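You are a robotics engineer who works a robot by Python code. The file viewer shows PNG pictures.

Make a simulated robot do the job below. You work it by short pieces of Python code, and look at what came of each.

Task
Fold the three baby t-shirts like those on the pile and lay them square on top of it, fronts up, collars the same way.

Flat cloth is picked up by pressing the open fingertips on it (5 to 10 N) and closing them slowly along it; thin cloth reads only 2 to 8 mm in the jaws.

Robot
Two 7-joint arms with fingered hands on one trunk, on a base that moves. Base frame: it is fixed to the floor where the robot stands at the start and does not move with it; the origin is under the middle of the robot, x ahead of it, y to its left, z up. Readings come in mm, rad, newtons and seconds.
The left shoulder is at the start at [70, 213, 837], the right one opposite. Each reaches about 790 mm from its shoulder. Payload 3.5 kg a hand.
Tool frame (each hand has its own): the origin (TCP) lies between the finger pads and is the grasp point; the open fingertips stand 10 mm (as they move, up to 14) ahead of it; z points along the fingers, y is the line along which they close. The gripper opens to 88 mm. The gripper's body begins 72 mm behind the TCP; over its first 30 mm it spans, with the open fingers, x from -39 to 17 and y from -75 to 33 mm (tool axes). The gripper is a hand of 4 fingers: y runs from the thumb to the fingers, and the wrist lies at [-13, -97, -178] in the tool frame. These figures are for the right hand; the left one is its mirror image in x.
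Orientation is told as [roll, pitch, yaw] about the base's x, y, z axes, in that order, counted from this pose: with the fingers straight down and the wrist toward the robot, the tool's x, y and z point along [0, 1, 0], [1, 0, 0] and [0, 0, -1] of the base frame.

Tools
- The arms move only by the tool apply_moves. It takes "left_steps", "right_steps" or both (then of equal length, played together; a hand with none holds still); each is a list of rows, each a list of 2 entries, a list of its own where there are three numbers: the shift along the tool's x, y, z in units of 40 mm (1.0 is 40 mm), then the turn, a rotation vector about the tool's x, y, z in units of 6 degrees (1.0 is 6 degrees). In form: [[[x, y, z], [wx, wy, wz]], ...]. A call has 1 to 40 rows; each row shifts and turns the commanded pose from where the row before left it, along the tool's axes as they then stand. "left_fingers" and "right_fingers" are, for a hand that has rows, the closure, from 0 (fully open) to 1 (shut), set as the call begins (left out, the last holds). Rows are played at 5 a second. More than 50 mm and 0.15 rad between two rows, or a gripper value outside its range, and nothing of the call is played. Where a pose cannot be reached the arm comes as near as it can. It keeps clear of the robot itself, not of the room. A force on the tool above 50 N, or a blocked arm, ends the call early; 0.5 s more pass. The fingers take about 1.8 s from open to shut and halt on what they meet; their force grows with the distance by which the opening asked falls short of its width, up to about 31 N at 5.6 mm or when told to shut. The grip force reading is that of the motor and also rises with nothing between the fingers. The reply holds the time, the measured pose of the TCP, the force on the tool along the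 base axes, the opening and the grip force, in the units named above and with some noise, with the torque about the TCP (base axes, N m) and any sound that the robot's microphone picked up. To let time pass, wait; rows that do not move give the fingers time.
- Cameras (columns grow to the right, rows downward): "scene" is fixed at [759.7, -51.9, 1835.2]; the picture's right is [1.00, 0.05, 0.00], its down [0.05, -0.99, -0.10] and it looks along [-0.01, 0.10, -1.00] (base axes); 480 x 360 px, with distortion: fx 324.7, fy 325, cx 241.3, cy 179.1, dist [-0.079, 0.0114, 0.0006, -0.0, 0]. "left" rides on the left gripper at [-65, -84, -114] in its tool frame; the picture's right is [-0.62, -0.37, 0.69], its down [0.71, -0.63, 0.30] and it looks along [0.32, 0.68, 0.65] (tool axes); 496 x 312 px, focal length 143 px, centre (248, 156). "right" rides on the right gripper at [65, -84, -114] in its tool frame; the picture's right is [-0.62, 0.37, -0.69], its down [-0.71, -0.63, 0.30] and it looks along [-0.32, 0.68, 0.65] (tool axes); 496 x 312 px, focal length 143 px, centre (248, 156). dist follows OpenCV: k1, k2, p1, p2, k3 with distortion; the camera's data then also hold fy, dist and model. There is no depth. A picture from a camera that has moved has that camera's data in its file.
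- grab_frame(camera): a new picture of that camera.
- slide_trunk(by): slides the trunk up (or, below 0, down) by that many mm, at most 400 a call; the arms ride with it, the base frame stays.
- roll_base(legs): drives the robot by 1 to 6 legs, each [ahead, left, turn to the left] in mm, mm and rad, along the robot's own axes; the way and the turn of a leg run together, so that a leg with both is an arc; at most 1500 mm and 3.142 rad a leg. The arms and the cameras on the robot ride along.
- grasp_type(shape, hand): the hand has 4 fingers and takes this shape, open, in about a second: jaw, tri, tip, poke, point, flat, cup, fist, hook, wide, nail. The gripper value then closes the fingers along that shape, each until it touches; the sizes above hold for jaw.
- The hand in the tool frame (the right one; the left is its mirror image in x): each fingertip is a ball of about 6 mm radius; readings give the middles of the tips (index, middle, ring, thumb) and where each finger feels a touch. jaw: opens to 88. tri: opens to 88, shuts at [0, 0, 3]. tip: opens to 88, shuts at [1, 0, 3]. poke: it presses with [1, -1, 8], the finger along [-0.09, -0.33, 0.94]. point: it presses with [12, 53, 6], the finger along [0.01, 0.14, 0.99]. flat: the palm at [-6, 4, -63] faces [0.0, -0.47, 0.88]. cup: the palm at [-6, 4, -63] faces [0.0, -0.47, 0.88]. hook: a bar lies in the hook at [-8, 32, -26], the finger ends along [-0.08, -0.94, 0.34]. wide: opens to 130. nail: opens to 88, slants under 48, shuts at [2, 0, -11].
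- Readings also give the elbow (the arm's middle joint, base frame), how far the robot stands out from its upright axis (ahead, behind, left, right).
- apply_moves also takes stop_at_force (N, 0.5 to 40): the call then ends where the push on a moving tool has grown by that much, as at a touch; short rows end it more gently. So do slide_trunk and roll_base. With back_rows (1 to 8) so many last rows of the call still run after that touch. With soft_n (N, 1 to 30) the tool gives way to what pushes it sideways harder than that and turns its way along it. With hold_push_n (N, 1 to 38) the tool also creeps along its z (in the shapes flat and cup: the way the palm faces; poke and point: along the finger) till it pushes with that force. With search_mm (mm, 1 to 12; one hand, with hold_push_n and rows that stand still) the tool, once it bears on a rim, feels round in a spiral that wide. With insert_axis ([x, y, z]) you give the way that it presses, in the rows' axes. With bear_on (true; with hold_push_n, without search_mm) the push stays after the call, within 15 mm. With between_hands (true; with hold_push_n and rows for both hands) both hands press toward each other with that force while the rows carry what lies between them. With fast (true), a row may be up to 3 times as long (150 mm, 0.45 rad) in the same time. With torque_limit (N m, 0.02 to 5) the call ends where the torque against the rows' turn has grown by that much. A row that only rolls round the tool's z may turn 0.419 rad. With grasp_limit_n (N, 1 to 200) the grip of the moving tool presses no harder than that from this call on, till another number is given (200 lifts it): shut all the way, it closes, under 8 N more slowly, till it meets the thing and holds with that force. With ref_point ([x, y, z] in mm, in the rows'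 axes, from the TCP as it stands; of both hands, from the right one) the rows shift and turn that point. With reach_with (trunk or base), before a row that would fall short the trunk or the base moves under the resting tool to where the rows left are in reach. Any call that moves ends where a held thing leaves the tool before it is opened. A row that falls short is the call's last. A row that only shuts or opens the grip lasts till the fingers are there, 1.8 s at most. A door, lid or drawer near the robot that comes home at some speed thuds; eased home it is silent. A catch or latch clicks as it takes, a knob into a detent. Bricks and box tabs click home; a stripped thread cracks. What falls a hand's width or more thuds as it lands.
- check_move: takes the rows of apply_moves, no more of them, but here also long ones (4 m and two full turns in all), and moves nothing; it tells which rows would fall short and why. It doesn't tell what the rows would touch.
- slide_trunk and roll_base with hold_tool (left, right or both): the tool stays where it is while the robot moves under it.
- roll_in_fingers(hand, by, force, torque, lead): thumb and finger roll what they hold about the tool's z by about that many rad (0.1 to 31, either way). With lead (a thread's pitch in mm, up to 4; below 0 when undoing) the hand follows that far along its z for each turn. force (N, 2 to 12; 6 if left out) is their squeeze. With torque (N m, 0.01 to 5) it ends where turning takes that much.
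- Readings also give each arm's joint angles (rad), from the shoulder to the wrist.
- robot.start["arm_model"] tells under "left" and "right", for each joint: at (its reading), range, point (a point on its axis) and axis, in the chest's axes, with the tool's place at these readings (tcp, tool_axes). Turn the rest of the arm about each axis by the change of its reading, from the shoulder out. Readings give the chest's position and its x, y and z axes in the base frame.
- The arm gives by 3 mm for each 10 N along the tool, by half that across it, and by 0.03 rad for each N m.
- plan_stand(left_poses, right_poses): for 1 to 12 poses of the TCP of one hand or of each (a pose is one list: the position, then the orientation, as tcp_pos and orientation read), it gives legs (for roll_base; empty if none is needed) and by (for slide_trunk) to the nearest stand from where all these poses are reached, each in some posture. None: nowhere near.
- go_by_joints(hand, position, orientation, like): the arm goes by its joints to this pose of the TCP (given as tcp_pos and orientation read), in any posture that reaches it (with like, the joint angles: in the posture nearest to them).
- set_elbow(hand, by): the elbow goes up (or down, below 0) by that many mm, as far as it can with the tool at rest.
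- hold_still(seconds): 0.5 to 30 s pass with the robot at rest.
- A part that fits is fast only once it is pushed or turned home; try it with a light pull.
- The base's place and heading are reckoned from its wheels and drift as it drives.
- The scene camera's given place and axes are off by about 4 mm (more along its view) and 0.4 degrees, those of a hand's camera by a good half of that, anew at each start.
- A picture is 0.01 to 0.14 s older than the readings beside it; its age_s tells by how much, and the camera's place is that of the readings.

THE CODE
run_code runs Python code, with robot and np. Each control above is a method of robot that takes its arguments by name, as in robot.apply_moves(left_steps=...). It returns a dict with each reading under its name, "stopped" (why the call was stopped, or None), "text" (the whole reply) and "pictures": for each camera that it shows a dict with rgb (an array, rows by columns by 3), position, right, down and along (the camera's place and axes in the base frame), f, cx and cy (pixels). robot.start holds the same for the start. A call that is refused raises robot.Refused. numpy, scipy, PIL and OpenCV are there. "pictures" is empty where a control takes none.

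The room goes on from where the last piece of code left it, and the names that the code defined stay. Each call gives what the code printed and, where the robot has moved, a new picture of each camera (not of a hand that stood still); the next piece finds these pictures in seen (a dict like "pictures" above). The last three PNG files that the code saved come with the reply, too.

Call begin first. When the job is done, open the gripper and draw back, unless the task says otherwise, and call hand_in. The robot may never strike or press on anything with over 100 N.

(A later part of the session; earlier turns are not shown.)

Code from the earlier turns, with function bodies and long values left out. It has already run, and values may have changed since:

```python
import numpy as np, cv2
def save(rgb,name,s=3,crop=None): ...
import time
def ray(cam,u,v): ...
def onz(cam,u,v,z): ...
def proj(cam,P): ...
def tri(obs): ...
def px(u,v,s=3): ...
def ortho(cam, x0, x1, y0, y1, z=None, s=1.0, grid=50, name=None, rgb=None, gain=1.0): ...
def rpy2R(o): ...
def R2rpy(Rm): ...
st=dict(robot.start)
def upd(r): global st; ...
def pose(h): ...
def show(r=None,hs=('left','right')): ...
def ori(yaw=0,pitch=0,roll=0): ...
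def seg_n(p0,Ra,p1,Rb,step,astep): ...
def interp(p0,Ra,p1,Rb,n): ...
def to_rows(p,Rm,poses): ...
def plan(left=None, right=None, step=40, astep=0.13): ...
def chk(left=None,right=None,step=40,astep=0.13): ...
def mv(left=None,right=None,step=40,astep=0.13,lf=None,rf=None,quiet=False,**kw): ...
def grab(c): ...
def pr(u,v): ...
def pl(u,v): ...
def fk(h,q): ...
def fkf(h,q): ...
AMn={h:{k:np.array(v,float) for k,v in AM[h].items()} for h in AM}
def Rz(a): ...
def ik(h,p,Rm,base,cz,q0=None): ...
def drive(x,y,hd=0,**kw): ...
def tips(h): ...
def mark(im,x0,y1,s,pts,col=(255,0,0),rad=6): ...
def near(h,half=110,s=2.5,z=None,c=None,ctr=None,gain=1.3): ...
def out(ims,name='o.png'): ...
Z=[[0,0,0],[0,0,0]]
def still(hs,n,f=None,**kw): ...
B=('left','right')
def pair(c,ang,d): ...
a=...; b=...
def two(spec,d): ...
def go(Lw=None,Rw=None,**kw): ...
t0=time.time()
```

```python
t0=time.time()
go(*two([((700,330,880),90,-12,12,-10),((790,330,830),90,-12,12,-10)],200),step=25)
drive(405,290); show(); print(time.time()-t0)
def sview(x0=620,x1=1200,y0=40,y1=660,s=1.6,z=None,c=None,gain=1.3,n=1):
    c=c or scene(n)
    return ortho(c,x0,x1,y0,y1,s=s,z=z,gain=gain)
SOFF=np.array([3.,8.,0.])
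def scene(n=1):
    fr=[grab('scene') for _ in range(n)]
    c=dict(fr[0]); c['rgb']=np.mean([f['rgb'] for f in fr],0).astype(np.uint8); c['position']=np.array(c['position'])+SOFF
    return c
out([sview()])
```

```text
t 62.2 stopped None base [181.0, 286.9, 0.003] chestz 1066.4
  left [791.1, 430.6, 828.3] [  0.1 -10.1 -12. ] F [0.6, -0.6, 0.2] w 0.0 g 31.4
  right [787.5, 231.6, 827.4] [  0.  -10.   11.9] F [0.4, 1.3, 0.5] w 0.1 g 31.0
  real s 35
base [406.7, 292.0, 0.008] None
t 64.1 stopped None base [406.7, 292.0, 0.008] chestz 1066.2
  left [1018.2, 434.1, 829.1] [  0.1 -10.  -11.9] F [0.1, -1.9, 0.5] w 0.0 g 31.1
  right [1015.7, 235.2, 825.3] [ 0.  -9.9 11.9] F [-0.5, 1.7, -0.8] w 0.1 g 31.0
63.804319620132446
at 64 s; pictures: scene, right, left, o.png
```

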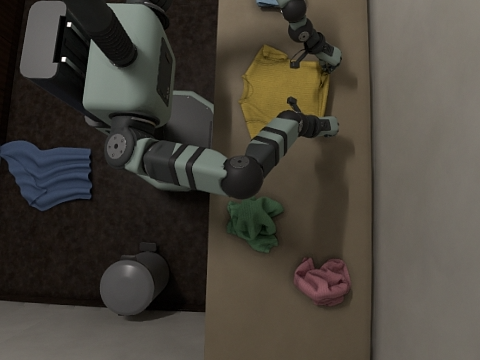

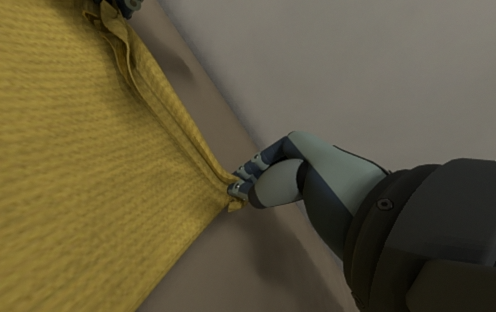

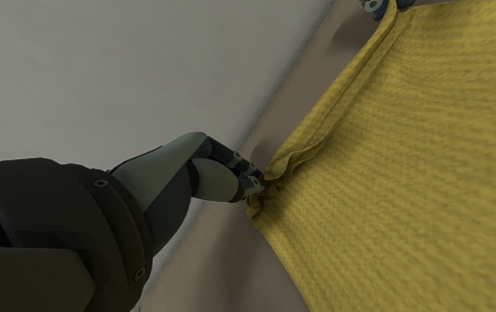

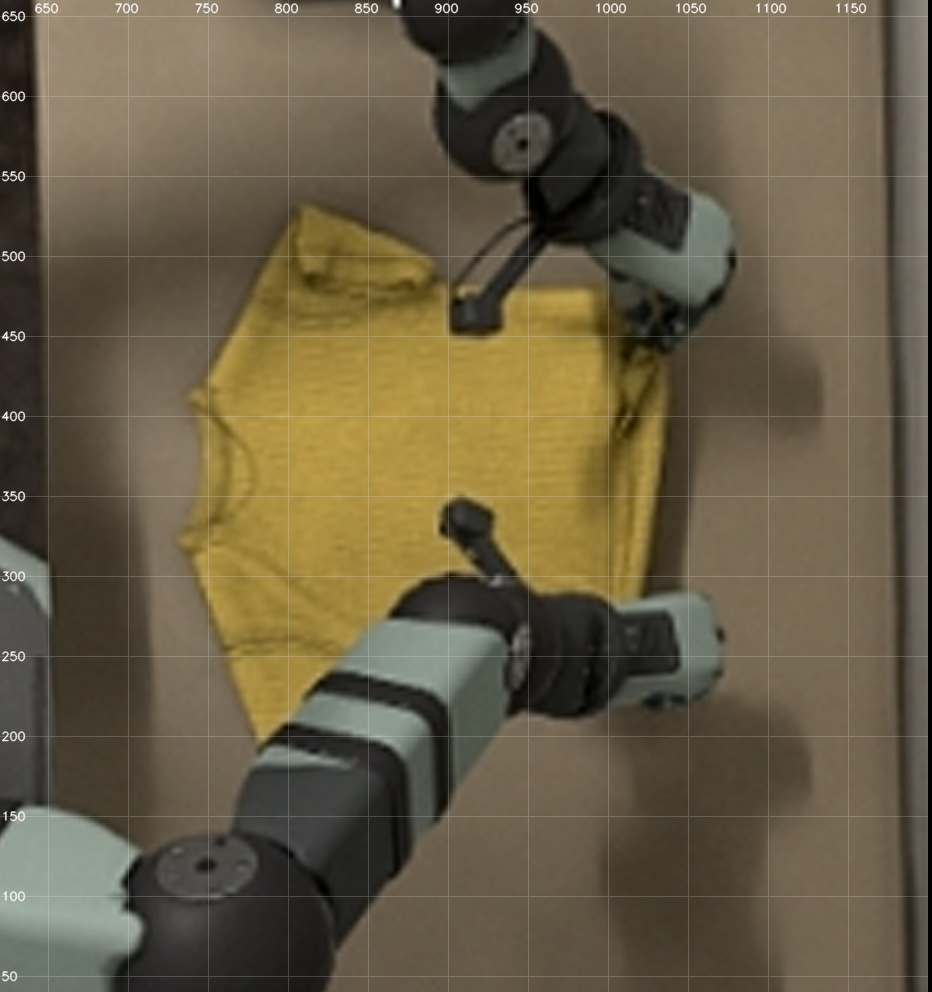

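```python
t0=time.time()
go(left=([1020,434,803],ori(-12,-5)),right=([1020,235,803],ori(12,-5)),step=15)
still(B,4,f=0.5); show()
a=[grab('left')['rgb'],grab('right')['rgb']]
go(left=[([1075,440,805],ori(-12,-5)),([1080,445,860],ori(-12,-5))],right=[([1075,230,805],ori(12,-5)),([1080,225,860],ori(12,-5))],step=20)
b=[grab('left')['rgb'],grab('right')['rgb']]
save(np.vstack([np.hstack([x for x in y]) for y in (a,b)]),'o2.png',1.6)
PARK_L=lambda: (np.array([st['robot x, y, heading'][0]+430,st['robot x, y, heading'][1]+400,980]),ori(0))
PARK_R=lambda: (np.array([st['robot x, y, heading'][0]+430,st['robot x, y, heading'][1]-370,980]),ori(0))
go(PARK_L(),PARK_R(),step=48)
out([sview()]); print(time.time()-t0)
```

```text
Traceback (most recent call last):
  File "code22", line 3, in <module>
    go(left=([1020,434,803],ori(-12,-5)),right=([1020,235,803],ori(12,-5)),step=15)
    ~~^^^^^^^^^^^^^^^^^^^^^^^^^^^^^^^^^^^^^^^^^^^^^^^^^^^^^^^^^^^^^^^^^^^^^^^^^^^^^
  File "code18", line 11, in go
    c=chk(left=Lw,right=Rw)['text']
      ~~~^^^^^^^^^^^^^^^^^^
  File "code6", line 28, in chk
    rows=plan(left,right,step,astep)
  File "code6", line 20, in plan
    nw=len(next(iter(W.values())))
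           ~~~~^^^^^^^^^^^^^^^^^^
StopIteration
at 64 s; pictures: none, as the robot has not moved
```

```python
_go=go
def go(left=None,right=None,**kw): return _go(left,right,**kw)
t0=time.time()
go(left=([1020,434,803],ori(-12,-5)),right=([1020,235,803],ori(12,-5)),step=15)
still(B,4,f=0.5); show()
a=[grab('left')['rgb'],grab('right')['rgb']]
go(left=[([1075,440,805],ori(-12,-5)),([1080,445,860],ori(-12,-5))],right=[([1075,230,805],ori(12,-5)),([1080,225,860],ori(12,-5))],step=20)
b=[grab('left')['rgb'],grab('right')['rgb']]
save(np.vstack([np.hstack([x for x in y]) for y in (a,b)]),'o2.png',1.6)
PARK_L=lambda: (np.array([st['robot x, y, heading'][0]+450,st['robot x, y, heading'][1]+400,980]),ori(0))
PARK_R=lambda: (np.array([st['robot x, y, heading'][0]+450,st['robot x, y, heading'][1]-370,980]),ori(0))
go(PARK_L(),PARK_R(),step=48)
out([sview()]); print(time.time()-t0)
```

```text
t 66.2 stopped None base [406.4, 292.0, 0.008] chestz 1065.7
  left [1019.1, 433.3, 803.6] [  0.1  -5.  -11.8] F [0.1, -0.2, 0.1] w 0.0 g 30.4
  right [1020.5, 234.0, 805.3] [ 0.1 -5.  12. ] F [-0.3, 1.1, 0.4] w 0.1 g 30.7
  real s 15
t 68.0 stopped None base [406.4, 292.0, 0.008] chestz 1065.7
  left [1019.1, 433.6, 803.6] [  0.2  -5.  -11.8] F [-0.2, 1.1, -1.1] w 43.3 g 0.1
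  right [1020.3, 233.8, 805.3] [ 0.  -4.9 12. ] F [0.8, 0.0, -0.2] w 44.3 g 0.1
t 69.7 stopped None base [406.4, 292.0, 0.008] chestz 1065.7
  left [1079.9, 445.2, 859.6] [ -0.4  -5.1 -12.2] F [-0.9, -0.4, -0.1] w 43.6 g 0.0
  right [1080.4, 224.6, 860.1] [ 0.1 -5.  11.9] F [0.5, 0.2, -1.1] w 44.3 g 0.0
  real s 24
t 72.6 stopped None base [406.4, 292.0, 0.008] chestz 1067.0
  left [854.9, 690.3, 979.7] [ 0.2 -0.2 -0.3] F [0.1, -1.1, -0.2] w 43.3 g 0.1
  right [856.7, -75.7, 979.6] [0.1 0.2 0.5] F [-1.0, 0.0, -1.3] w 44.0 g 0.1
  real s 8
64.72135353088379
at 73 s; pictures: scene, right, left, o2.png, o.png
```

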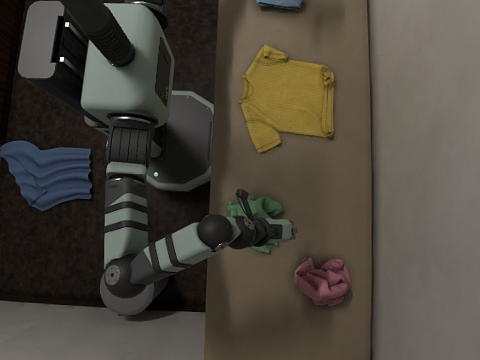

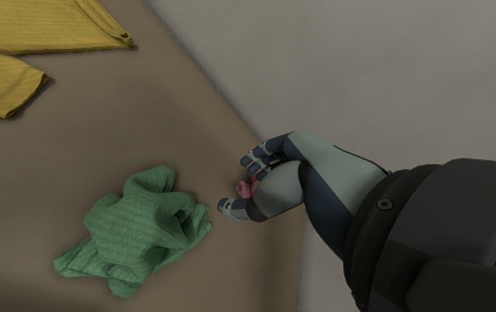

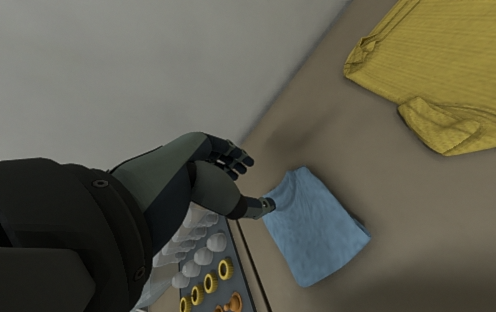

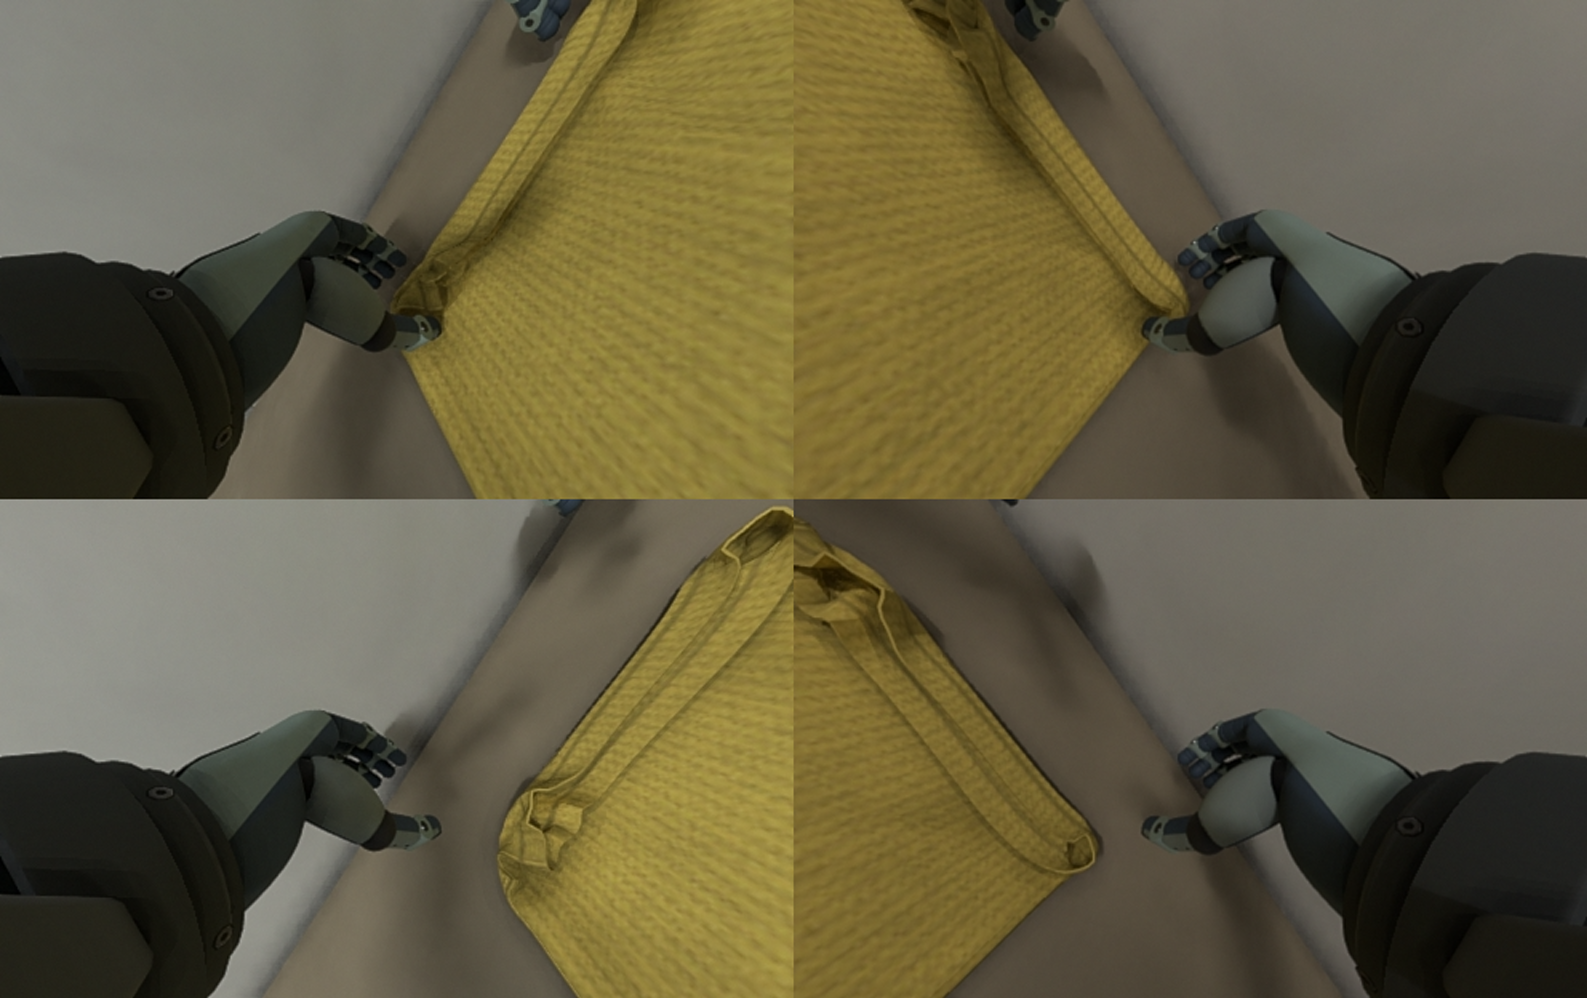

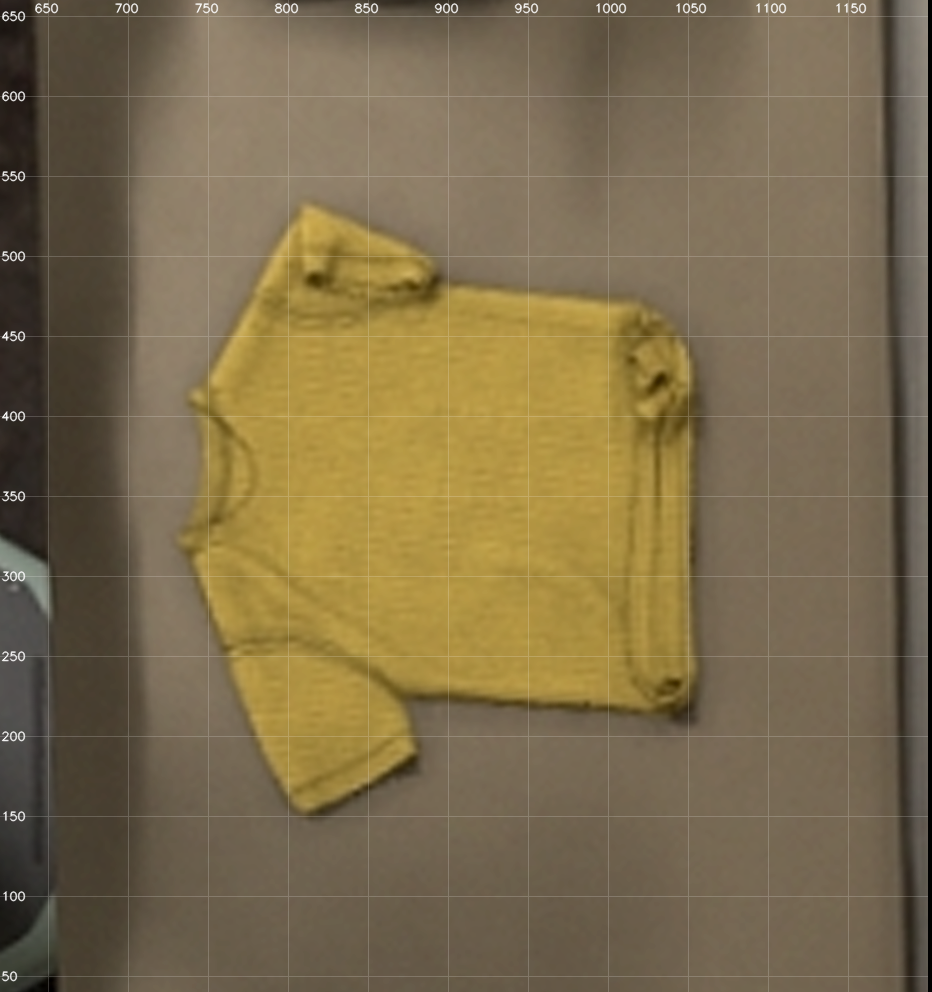

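```python
def fine(left=None,right=None,tol=0.9,n=2):
    for i in range(n):
        a={h:w for h,w in (('left',left),('right',right)) if w is not None and np.linalg.norm(pose(h)[0]-np.array(w[0]))>tol}
        if not a: break
        mv(**a,quiet=True)
t0=time.time()
Lp=([985,425,810],ori(-15)); Rp=([985,245,810],ori(15))
go([([960,450,900],ori(-15)),Lp],[([960,220,900],ori(15)),Rp],lf=1.0,rf=1.0,step=45)
Lp=([985,425,793.5],ori(-15)); Rp=([985,245,793.5],ori(15))
go(Lp,Rp,step=10); fine(Lp,Rp); show()
go(([1045,435,793.5],None),([1045,238,793.5],None),step=12)
a=[grab('left')['rgb'],grab('right')['rgb']]
save(np.hstack(a),'o2.png',1.8); out([sview()]); print(time.time()-t0)
```

```text
t 75.3 stopped None base [406.4, 292.0, 0.008] chestz 1066.9
  left [987.2, 425.4, 810.9] [  0.1   0.1 -14.6] F [0.5, 0.2, 0.0] w 0.0 g 31.0
  right [986.4, 242.0, 809.3] [-0.2 -0.2 14.7] F [-0.2, -0.6, -0.2] w 0.0 g 30.7
  real s 4
t 77.0 stopped None base [406.4, 292.0, 0.008] chestz 1066.1
  left [985.8, 425.3, 794.5] [ -0.2   0.2 -15.2] F [1.1, -0.2, 1.0] w 0.0 g 31.4
  right [985.0, 244.7, 793.8] [-0.2 -0.2 14.7] F [0.7, -0.4, 0.9] w 0.0 g 30.5
  real s 9
t 78.1 stopped None base [406.4, 292.0, 0.008] chestz 1066.1
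  left [984.1, 425.9, 794.5] [  0.   -0.2 -14.7] F [0.1, 0.6, 0.5] w 0.0 g 30.6
  right [984.9, 244.8, 793.8] [-0.2 -0.2 14.7] F [0.3, -0.5, 0.9] w 0.0 g 31.3
t 80.3 stopped None base [406.4, 292.0, 0.008] chestz 1063.9
  left [1046.4, 433.5, 792.2] [  0.   -0.2 -14.7] F [0.7, -0.3, 0.4] w 0.0 g 30.8
  right [1045.1, 237.9, 792.4] [ 0.  -0.1 15.2] F [0.2, 0.4, 0.0] w 0.0 g 30.9
  real s 18
50.80553412437439
at 81 s; pictures: scene, right, left, o2.png, o.png
```

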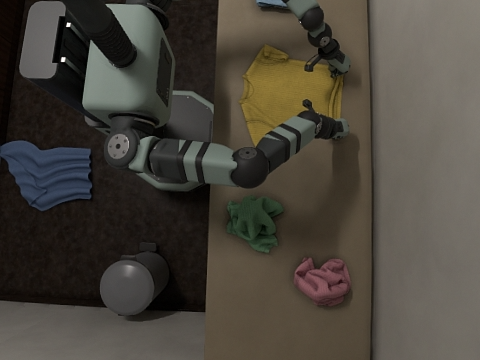

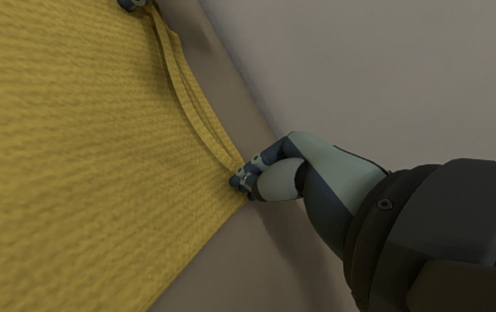

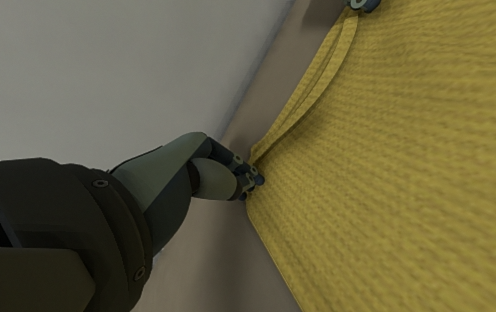

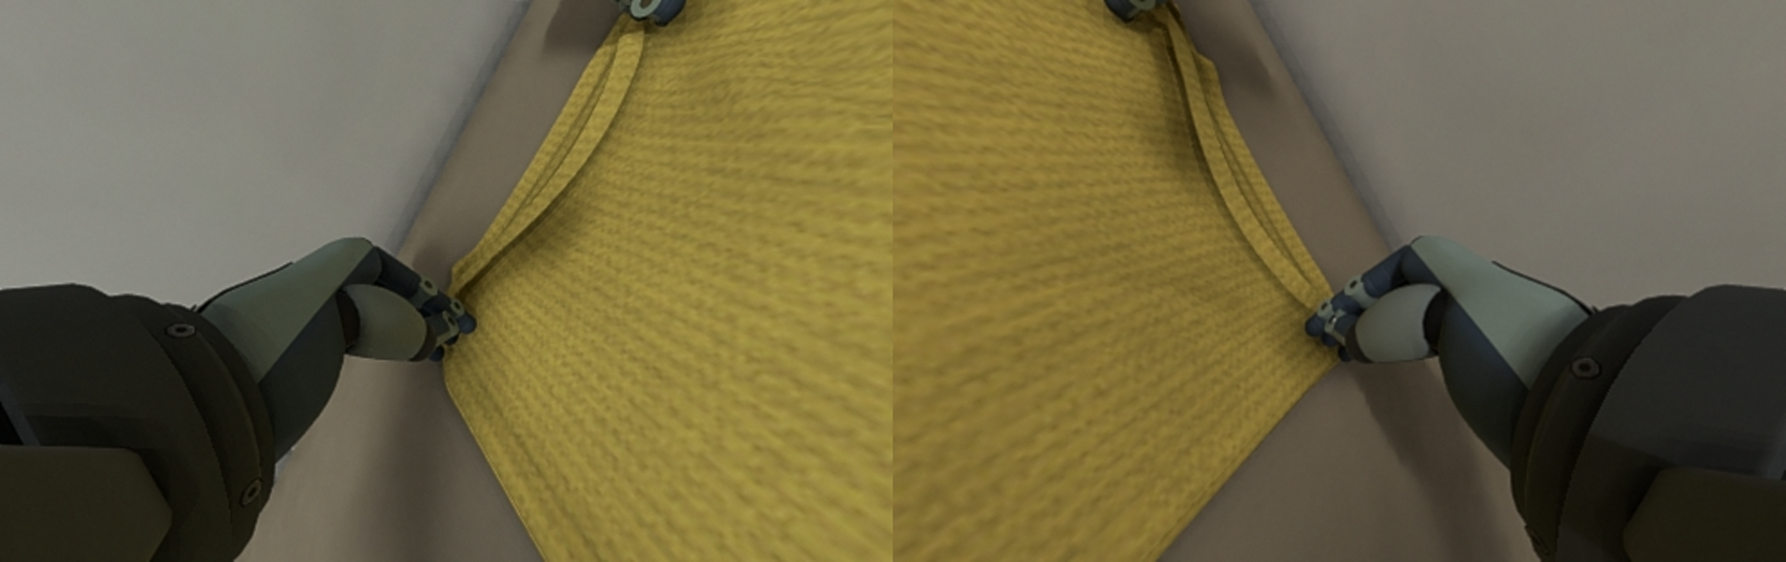

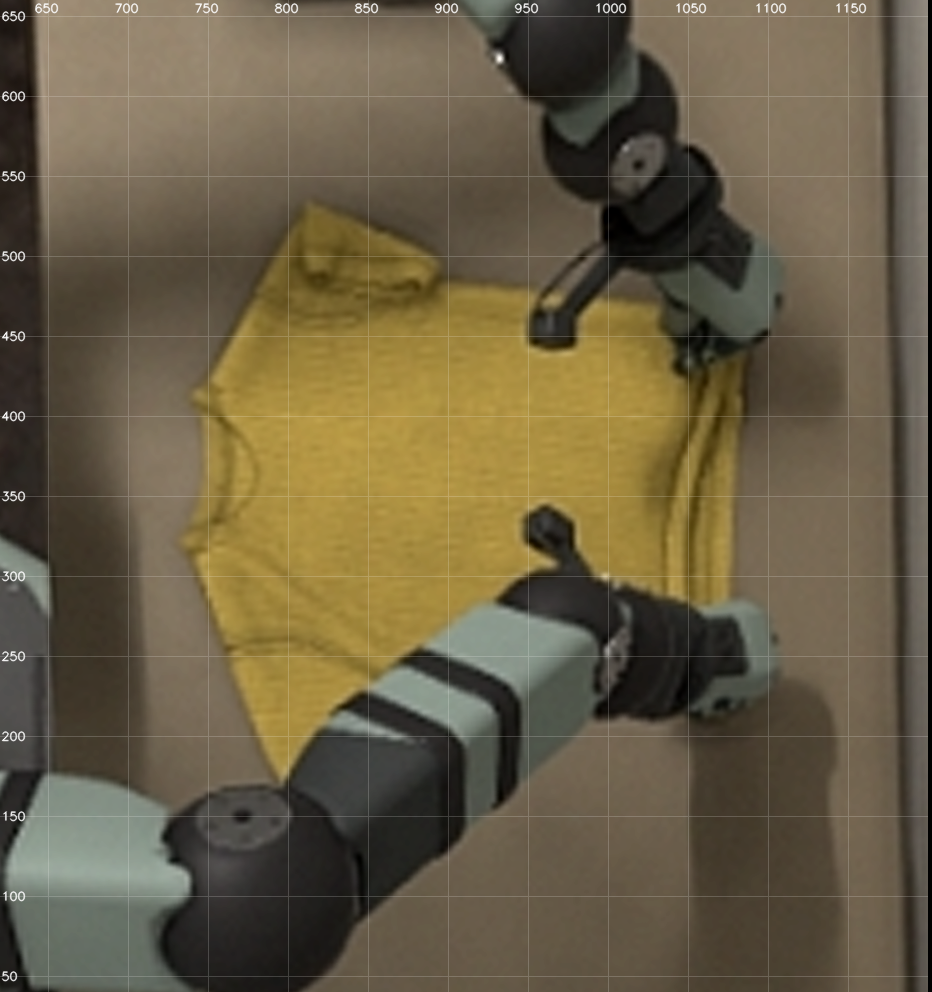

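```python
t0=time.time()
go([([1098,440,793.5],None),([1098,440,840],None)],[([1098,233,793.5],None),([1098,233,840],None)],step=15)
go([([900,470,880],ori(-50)),([835,452,815],ori(-70))],[([900,100,930],ori(10)),PARK_R()],step=45)
go(([835,452,794],ori(-70)),step=12)
go([([850,560,793.5],None),([852,570,850],None)],step=15)
go(PARK_L(),step=48)
out([sview()]); print(time.time()-t0)
```

```text
t 85.3 stopped None base [406.4, 292.0, 0.008] chestz 1063.9
  left [1097.7, 441.3, 841.7] [ -0.1  -0.1 -14.7] F [-0.9, -0.4, -0.3] w 0.0 g 30.7
  right [1098.2, 233.8, 841.0] [ 0.  -0.1 15.2] F [0.6, 0.2, 0.2] w 0.0 g 30.9
  real s 13
t 88.8 stopped None base [406.4, 292.0, 0.008] chestz 1067.2
  left [833.9, 450.2, 813.9] [ -0.1   0.1 -69.8] F [0.2, -0.2, -0.2] w 0.0 g 30.9
  right [856.0, -76.9, 980.8] [ 0.2 -0.1  0.2] F [0.3, -0.1, -0.1] w 0.0 g 31.5
  real s 6
t 89.7 stopped None base [406.4, 292.0, 0.008] chestz 1067.2
  left [832.6, 453.3, 794.2] [ -0.1   0.2 -69.8] F [0.3, 0.2, 0.0] w 0.0 g 30.9
  real s 2
t 92.6 stopped None base [406.4, 292.0, 0.008] chestz 1067.3
  left [855.8, 570.2, 849.2] [ -0.1   0.1 -70.3] F [0.0, 0.4, 0.0] w 0.0 g 31.0
  real s 15
t 95.1 stopped None base [406.4, 292.0, 0.008] chestz 1068.8
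  left [854.5, 692.5, 981.3] [-0.2 -0.2  0.2] F [1.5, -0.4, -0.4] w 0.0 g 31.3
  real s 4
67.76216077804565
at 95 s; pictures: scene, right, left, o.png
```

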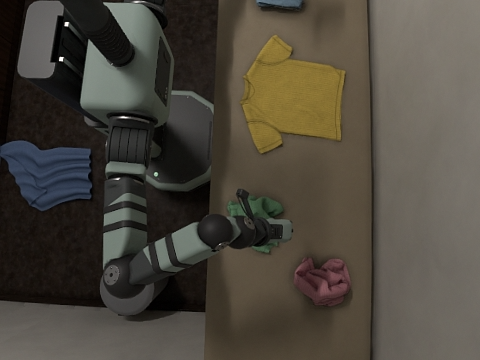

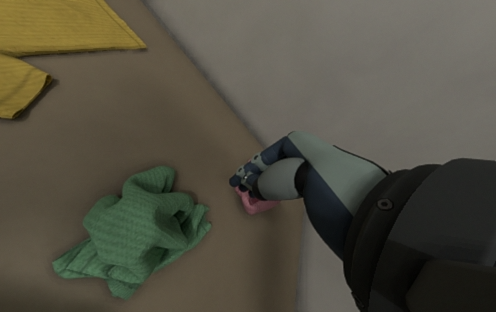

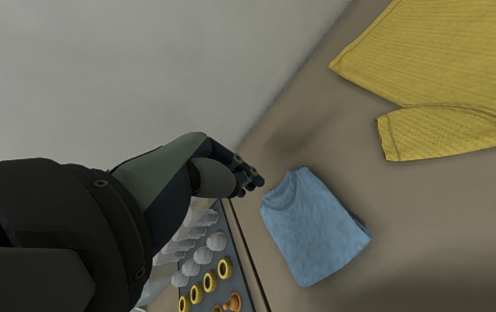

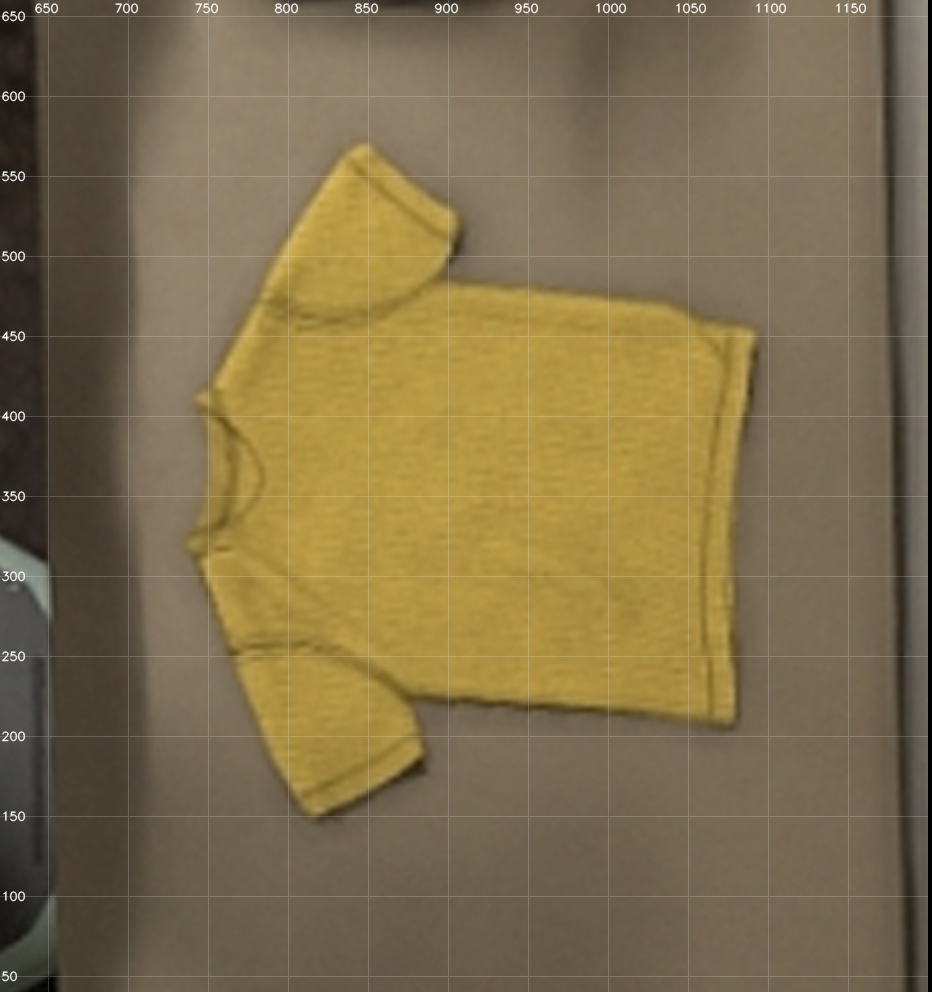

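```python
class Frame:
    def __init__(s,o,ang): s.o=np.array(o,float); s.a=ang; s.R=Rz(ang)[:2,:2]
    def __call__(s,u,v,z): return np.r_[s.o+s.R@[u,v],z]
    def inv(s,p): return s.R.T@(np.array(p[:2],float)-s.o)
F=Frame((742,365),-4.7)
def stands(poses,xs,ys,hs,czs):
    res=[]
    for x in xs:
      for y in ys:
        for hd in hs:
          for cz in czs:
            e=0; marg=9
            for h,p,Rm in poses:
                err,q,el=ik(h,p,Rm,(x,y,hd),cz); e=max(e,err)
                lo,hi=AMn[h]['range'].T; marg=min(marg,np.min(np.minimum(q-lo,hi-q)[[0,1,2,4,5,6]]),q[3]-0.3,2.5-q[3])
                if e>3: break
            res.append((e,-round(marg,2),x,y,hd,cz))
    res.sort(); return res[:8]
poses=[('right',F(322,100,790),ori(80)),('left',F(97,-47,795),ori(-90)),('left',F(97,193,790),ori(-90)),('right',F(322,46,795),ori(80)),('left',F(97,73,900),ori(-90))]
t0=time.time()
for r_ in stands(poses,[425],[330,380,430,480],[0,10,20,30],[1000,1080]): print(r_)
print(time.time()-t0)
```

```text
(0, np.float64(-0.47), 425, 380, 10, 1000)
(0, np.float64(-0.46), 425, 380, 10, 1080)
(0, np.float64(-0.4), 425, 330, 20, 1000)
(0, np.float64(-0.38), 425, 330, 20, 1080)
(0, np.float64(-0.38), 425, 480, 0, 1000)
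(0, np.float64(-0.35), 425, 330, 10, 1000)
(0, np.float64(-0.33), 425, 430, 10, 1000)
(0, np.float64(-0.31), 425, 430, 10, 1080)
13.400439977645874
at 95 s; pictures: none, as the robot has not moved
```

```python
t0=time.time()
drive(420,380,10)
go([([860,640,920],ori(-50)),(F(99,192,825),ori(-95))],[([1000,250,920],ori(45)),(F(322,100,825),ori(80))],lf=0.72,rf=0.72,step=45)
out([near('left',s=3),near('right',s=3)]); print(st['left_fingertips'],st['right_fingertips'],time.time()-t0)
```

```text
base [420.4, 382.3, 0.177] None
t 101.5 stopped None base [420.4, 382.3, 0.177] chestz 1068.3
  left [855.9, 545.9, 825.2] [  0.1  -0.3 -95.1] F [-0.3, 0.1, 0.7] w 24.5 g 0.0
  right [1072.6, 436.8, 825.8] [-0.3 -0.2 79.9] F [-0.6, 0.7, 0.1] w 23.8 g 0.0
  real s 5
[[-4.4, 18.4, 2.9], [9.9, 17.4, 2.3], [23.5, 18.0, -0.3], [-0.3, -18.7, 3.2]] [[6.2, 18.0, 3.6], [-8.5, 17.7, 3.1], [-23.6, 18.9, 0.6], [0.4, -19.0, 1.9]] 10.897942066192627
at 101 s; pictures: scene, right, left, o.png
```

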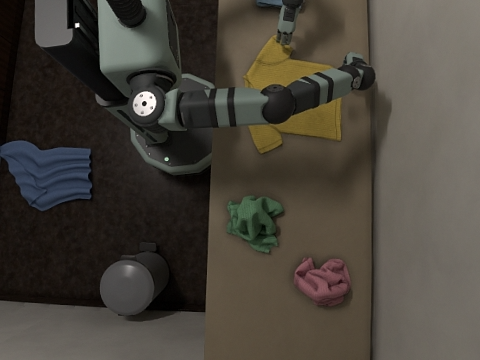

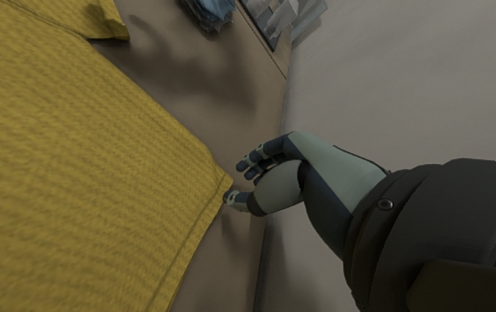

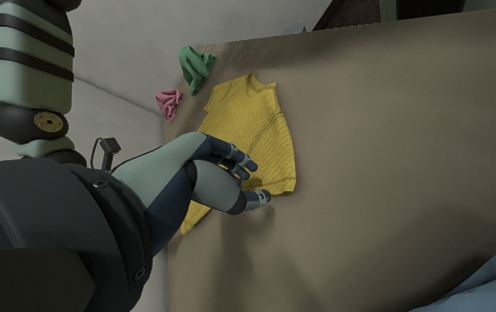

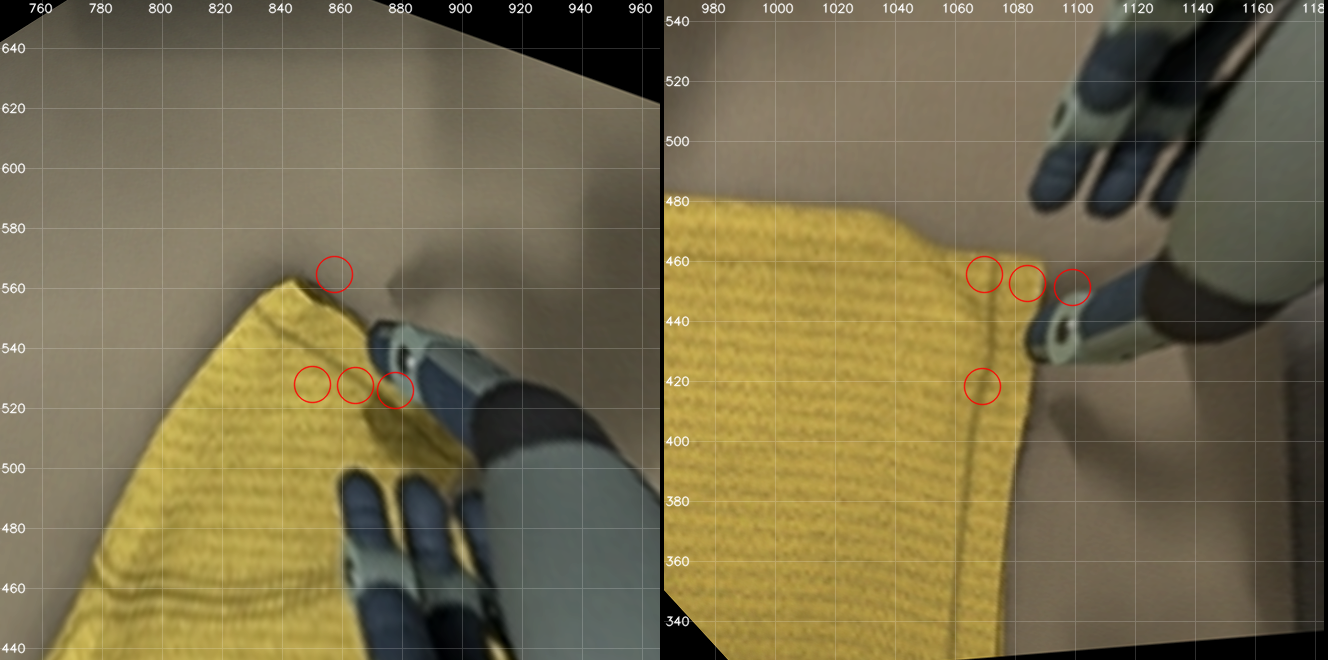

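```python
cl,cr=grab('left'),grab('right')
out([ortho(c,700,1130,120,620,s=1.5,gain=1.3) for c in (cl,cr,scene())])
print(cl['position'],cr['position'])
```

```text
[799.7 635.8 937. ] [995.1 366.4 938. ]
at 101 s; pictures: o.png
```

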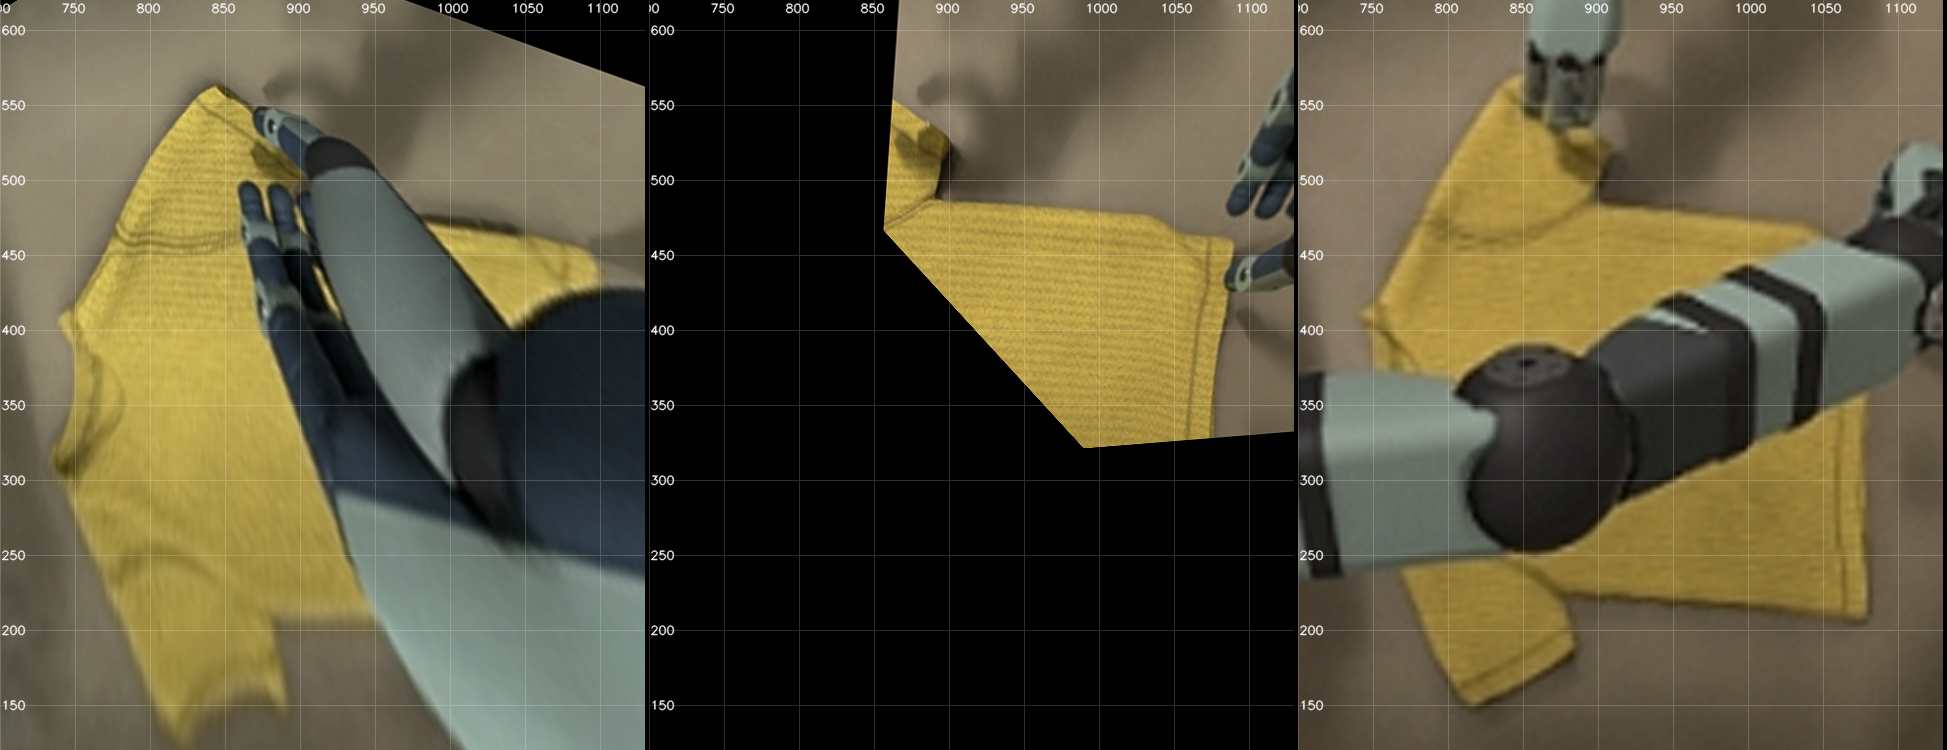

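```python
ZT=786.
def pinch(left=None,right=None,shift=None,push=6,z=796,npress=4,nclose=5):
    # left/right=(xy,R); shift: dict hand->world xy shift while closing
    W={h:w for h,w in (('left',left),('right',right)) if w is not None}
    zz=z if isinstance(z,dict) else {h:z for h in W}
    T={h:(np.r_[w[0][:2],zz[h]],w[1]) for h,w in W.items()}
    mv(**{h:[(t[0]+[0,0,8],t[1])] for h,t in T.items()},step=25,quiet=True)
    mv(**T,step=10,quiet=True)
    still(tuple(W),npress,hold_push_n=push); show(hs=tuple(W))
    a={}
    for h in W:
        d=np.r_[shift[h],0] if shift and h in shift else np.zeros(3)
        dt=pose(h)[1].T@d/40/3
        a[h+'_steps']=[[[float(x) for x in dt],[0,0,0]]]*3+[Z]*(nclose-3); a[h+'_fingers']=1.0
    upd(robot.apply_moves(**a,hold_push_n=push)); show(hs=tuple(W))
def crops(hs=B,name='o2.png',s=3.2):
    save(np.hstack([grab(h)['rgb'][80:280,120:380] for h in hs]),name,s)
t0=time.time()
still(B,1,f=0.8)
vdir=F.R@[0,1]
pinch(([847,542],ori(-95)),([1069,443.5],ori(82)),shift={'left':-9*vdir,'right':-9*vdir})
PL0,PR0=np.array([847,542]),np.array([1069,443.5])
go((np.r_[PL0-14*vdir,815],None),(np.r_[PR0-12*vdir,808],None),step=10)
crops(); print(time.time()-t0)
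```

```text
t 106.2 stopped None base [420.4, 382.3, 0.177] chestz 1067.5
  left [845.7, 542.0, 790.5] [  0.1   0.1 -95.1] F [0.4, 0.5, 6.0] w 18.6 g 0.1
  right [1070.6, 442.0, 791.5] [-0.1  0.1 81.8] F [-0.9, 0.0, 6.6] w 17.4 g 0.1
t 107.7 stopped None base [420.4, 382.3, 0.177] chestz 1067.4
  left [844.9, 533.0, 792.1] [  0.1   0.1 -95.2] F [-0.9, 1.5, 6.6] w 0.0 g 22.5
  right [1070.0, 432.9, 791.4] [-0.1 -0.1 81.9] F [-1.1, -0.8, 5.8] w 0.0 g 30.9
t 108.9 stopped None base [420.4, 382.3, 0.177] chestz 1068.6
  left [846.5, 528.8, 810.4] [ -0.3   0.1 -95. ] F [-0.8, -0.4, 0.0] w 0.0 g 31.3
  right [1066.7, 432.1, 803.9] [ 0.1  0.  81.8] F [0.6, 1.5, -0.8] w 0.0 g 30.8
  real s 13
83.39250349998474
at 109 s; pictures: scene, right, left, o2.png
```

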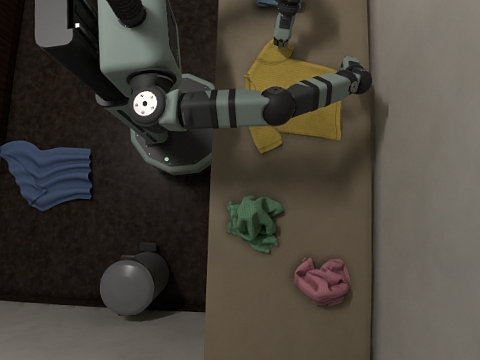

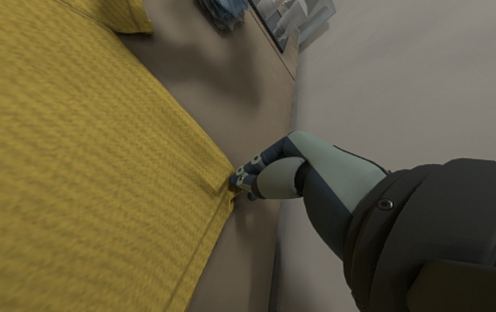

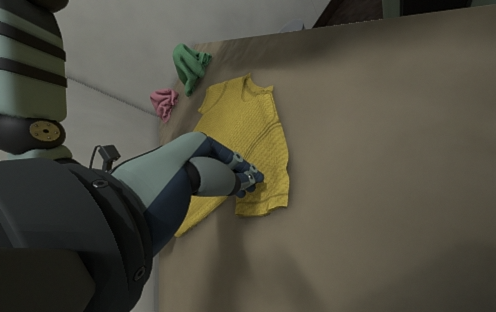

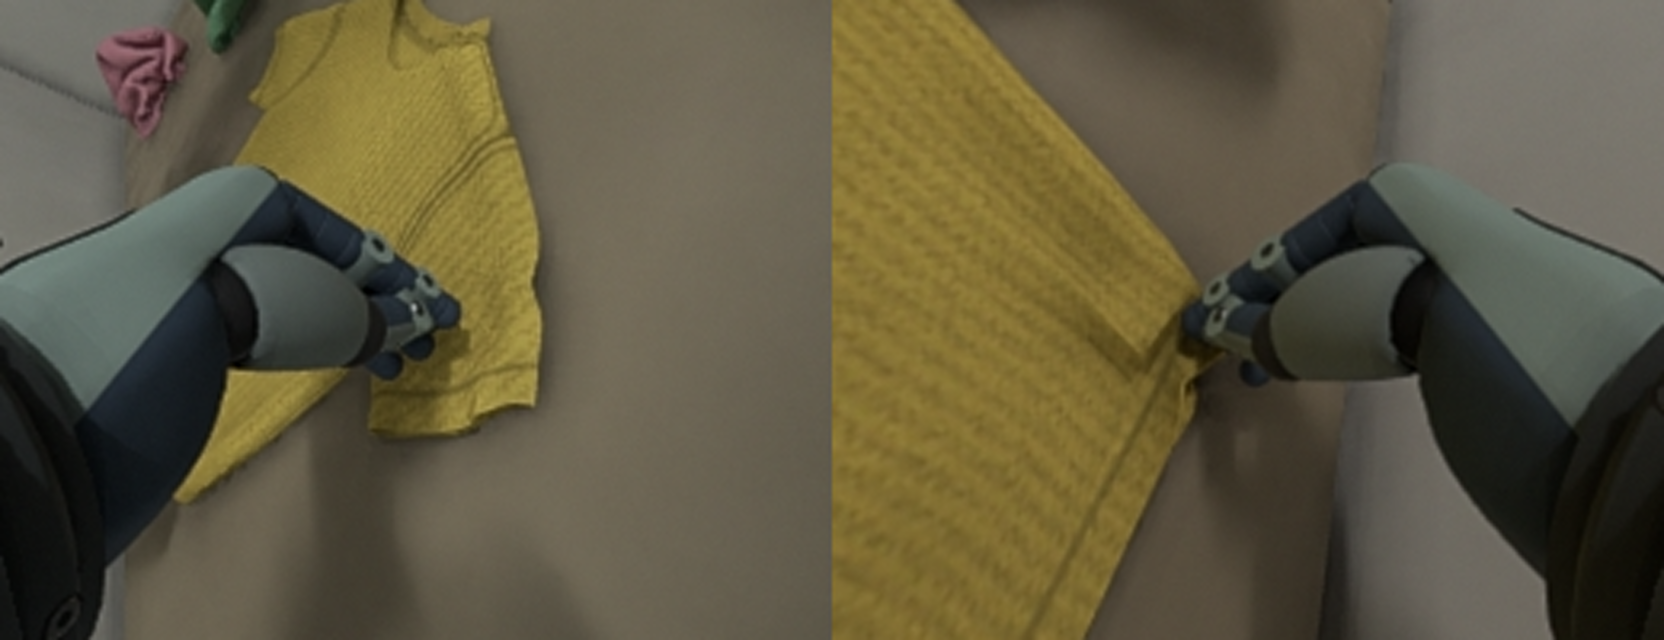

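```python
mv(left=([846,535,825],ori(-100)),lf=0.6)
out([near('left',s=4,half=80,z=787)])
```

```text
t 111.7 stopped None base [420.4, 382.3, 0.177] chestz 1068.6
  left [846.6, 534.6, 825.4] [   0.3    0.1 -100. ] F [-0.3, 0.4, -0.3] w 19.4 g 0.1
at 112 s; pictures: scene, left, o.png
```

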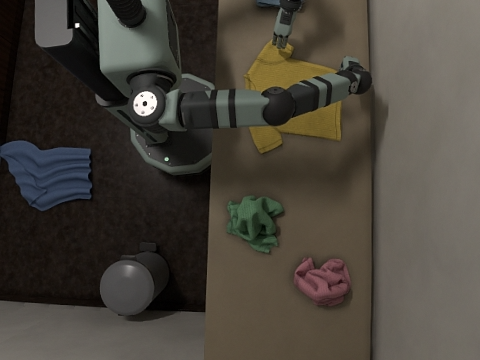

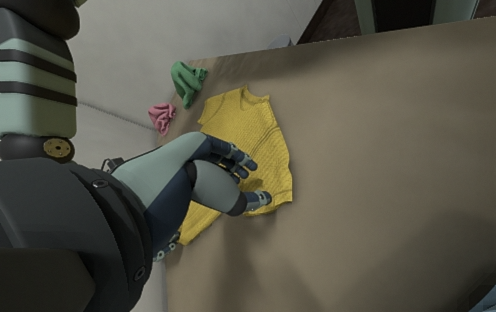

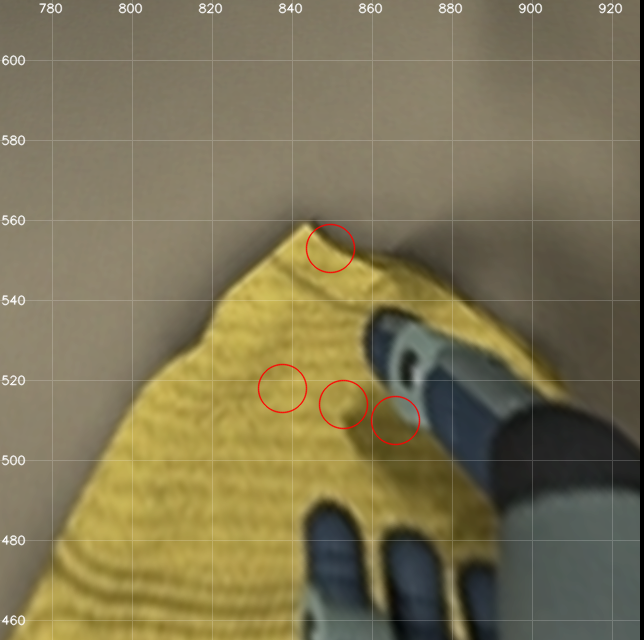

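```python
t0=time.time()
still(('left',),1,f=0.6); print(st['left_width'])
pinch(left=([844,524],ori(-100)),shift={'left':-12*vdir},push=7,nclose=6)
go((np.r_[np.array([844,524])-22*vdir,822],None),step=10)
crops(); print(time.time()-t0)
```

```text
34.7
t 114.8 stopped None base [420.4, 382.3, 0.177] chestz 1068.7
  left [843.9, 523.2, 790.6] [-1.000e-01 -2.000e-01 -1.002e+02] F [-0.2, 1.2, 9.0] w 35.5 g 0.0
t 116.5 stopped None base [420.4, 382.3, 0.177] chestz 1068.6
  left [843.2, 512.4, 791.7] [ 1.000e-01  0.000e+00 -1.002e+02] F [0.0, 1.2, 7.4] w 0.4 g 10.8
t 117.9 stopped None base [420.4, 382.3, 0.177] chestz 1068.3
  left [841.6, 501.4, 819.2] [  -0.1    0.  -100. ] F [-0.7, 0.4, -0.5] w 0.4 g 31.3
  real s 13
51.56079077720642
at 118 s; pictures: scene, left, o2.png
```

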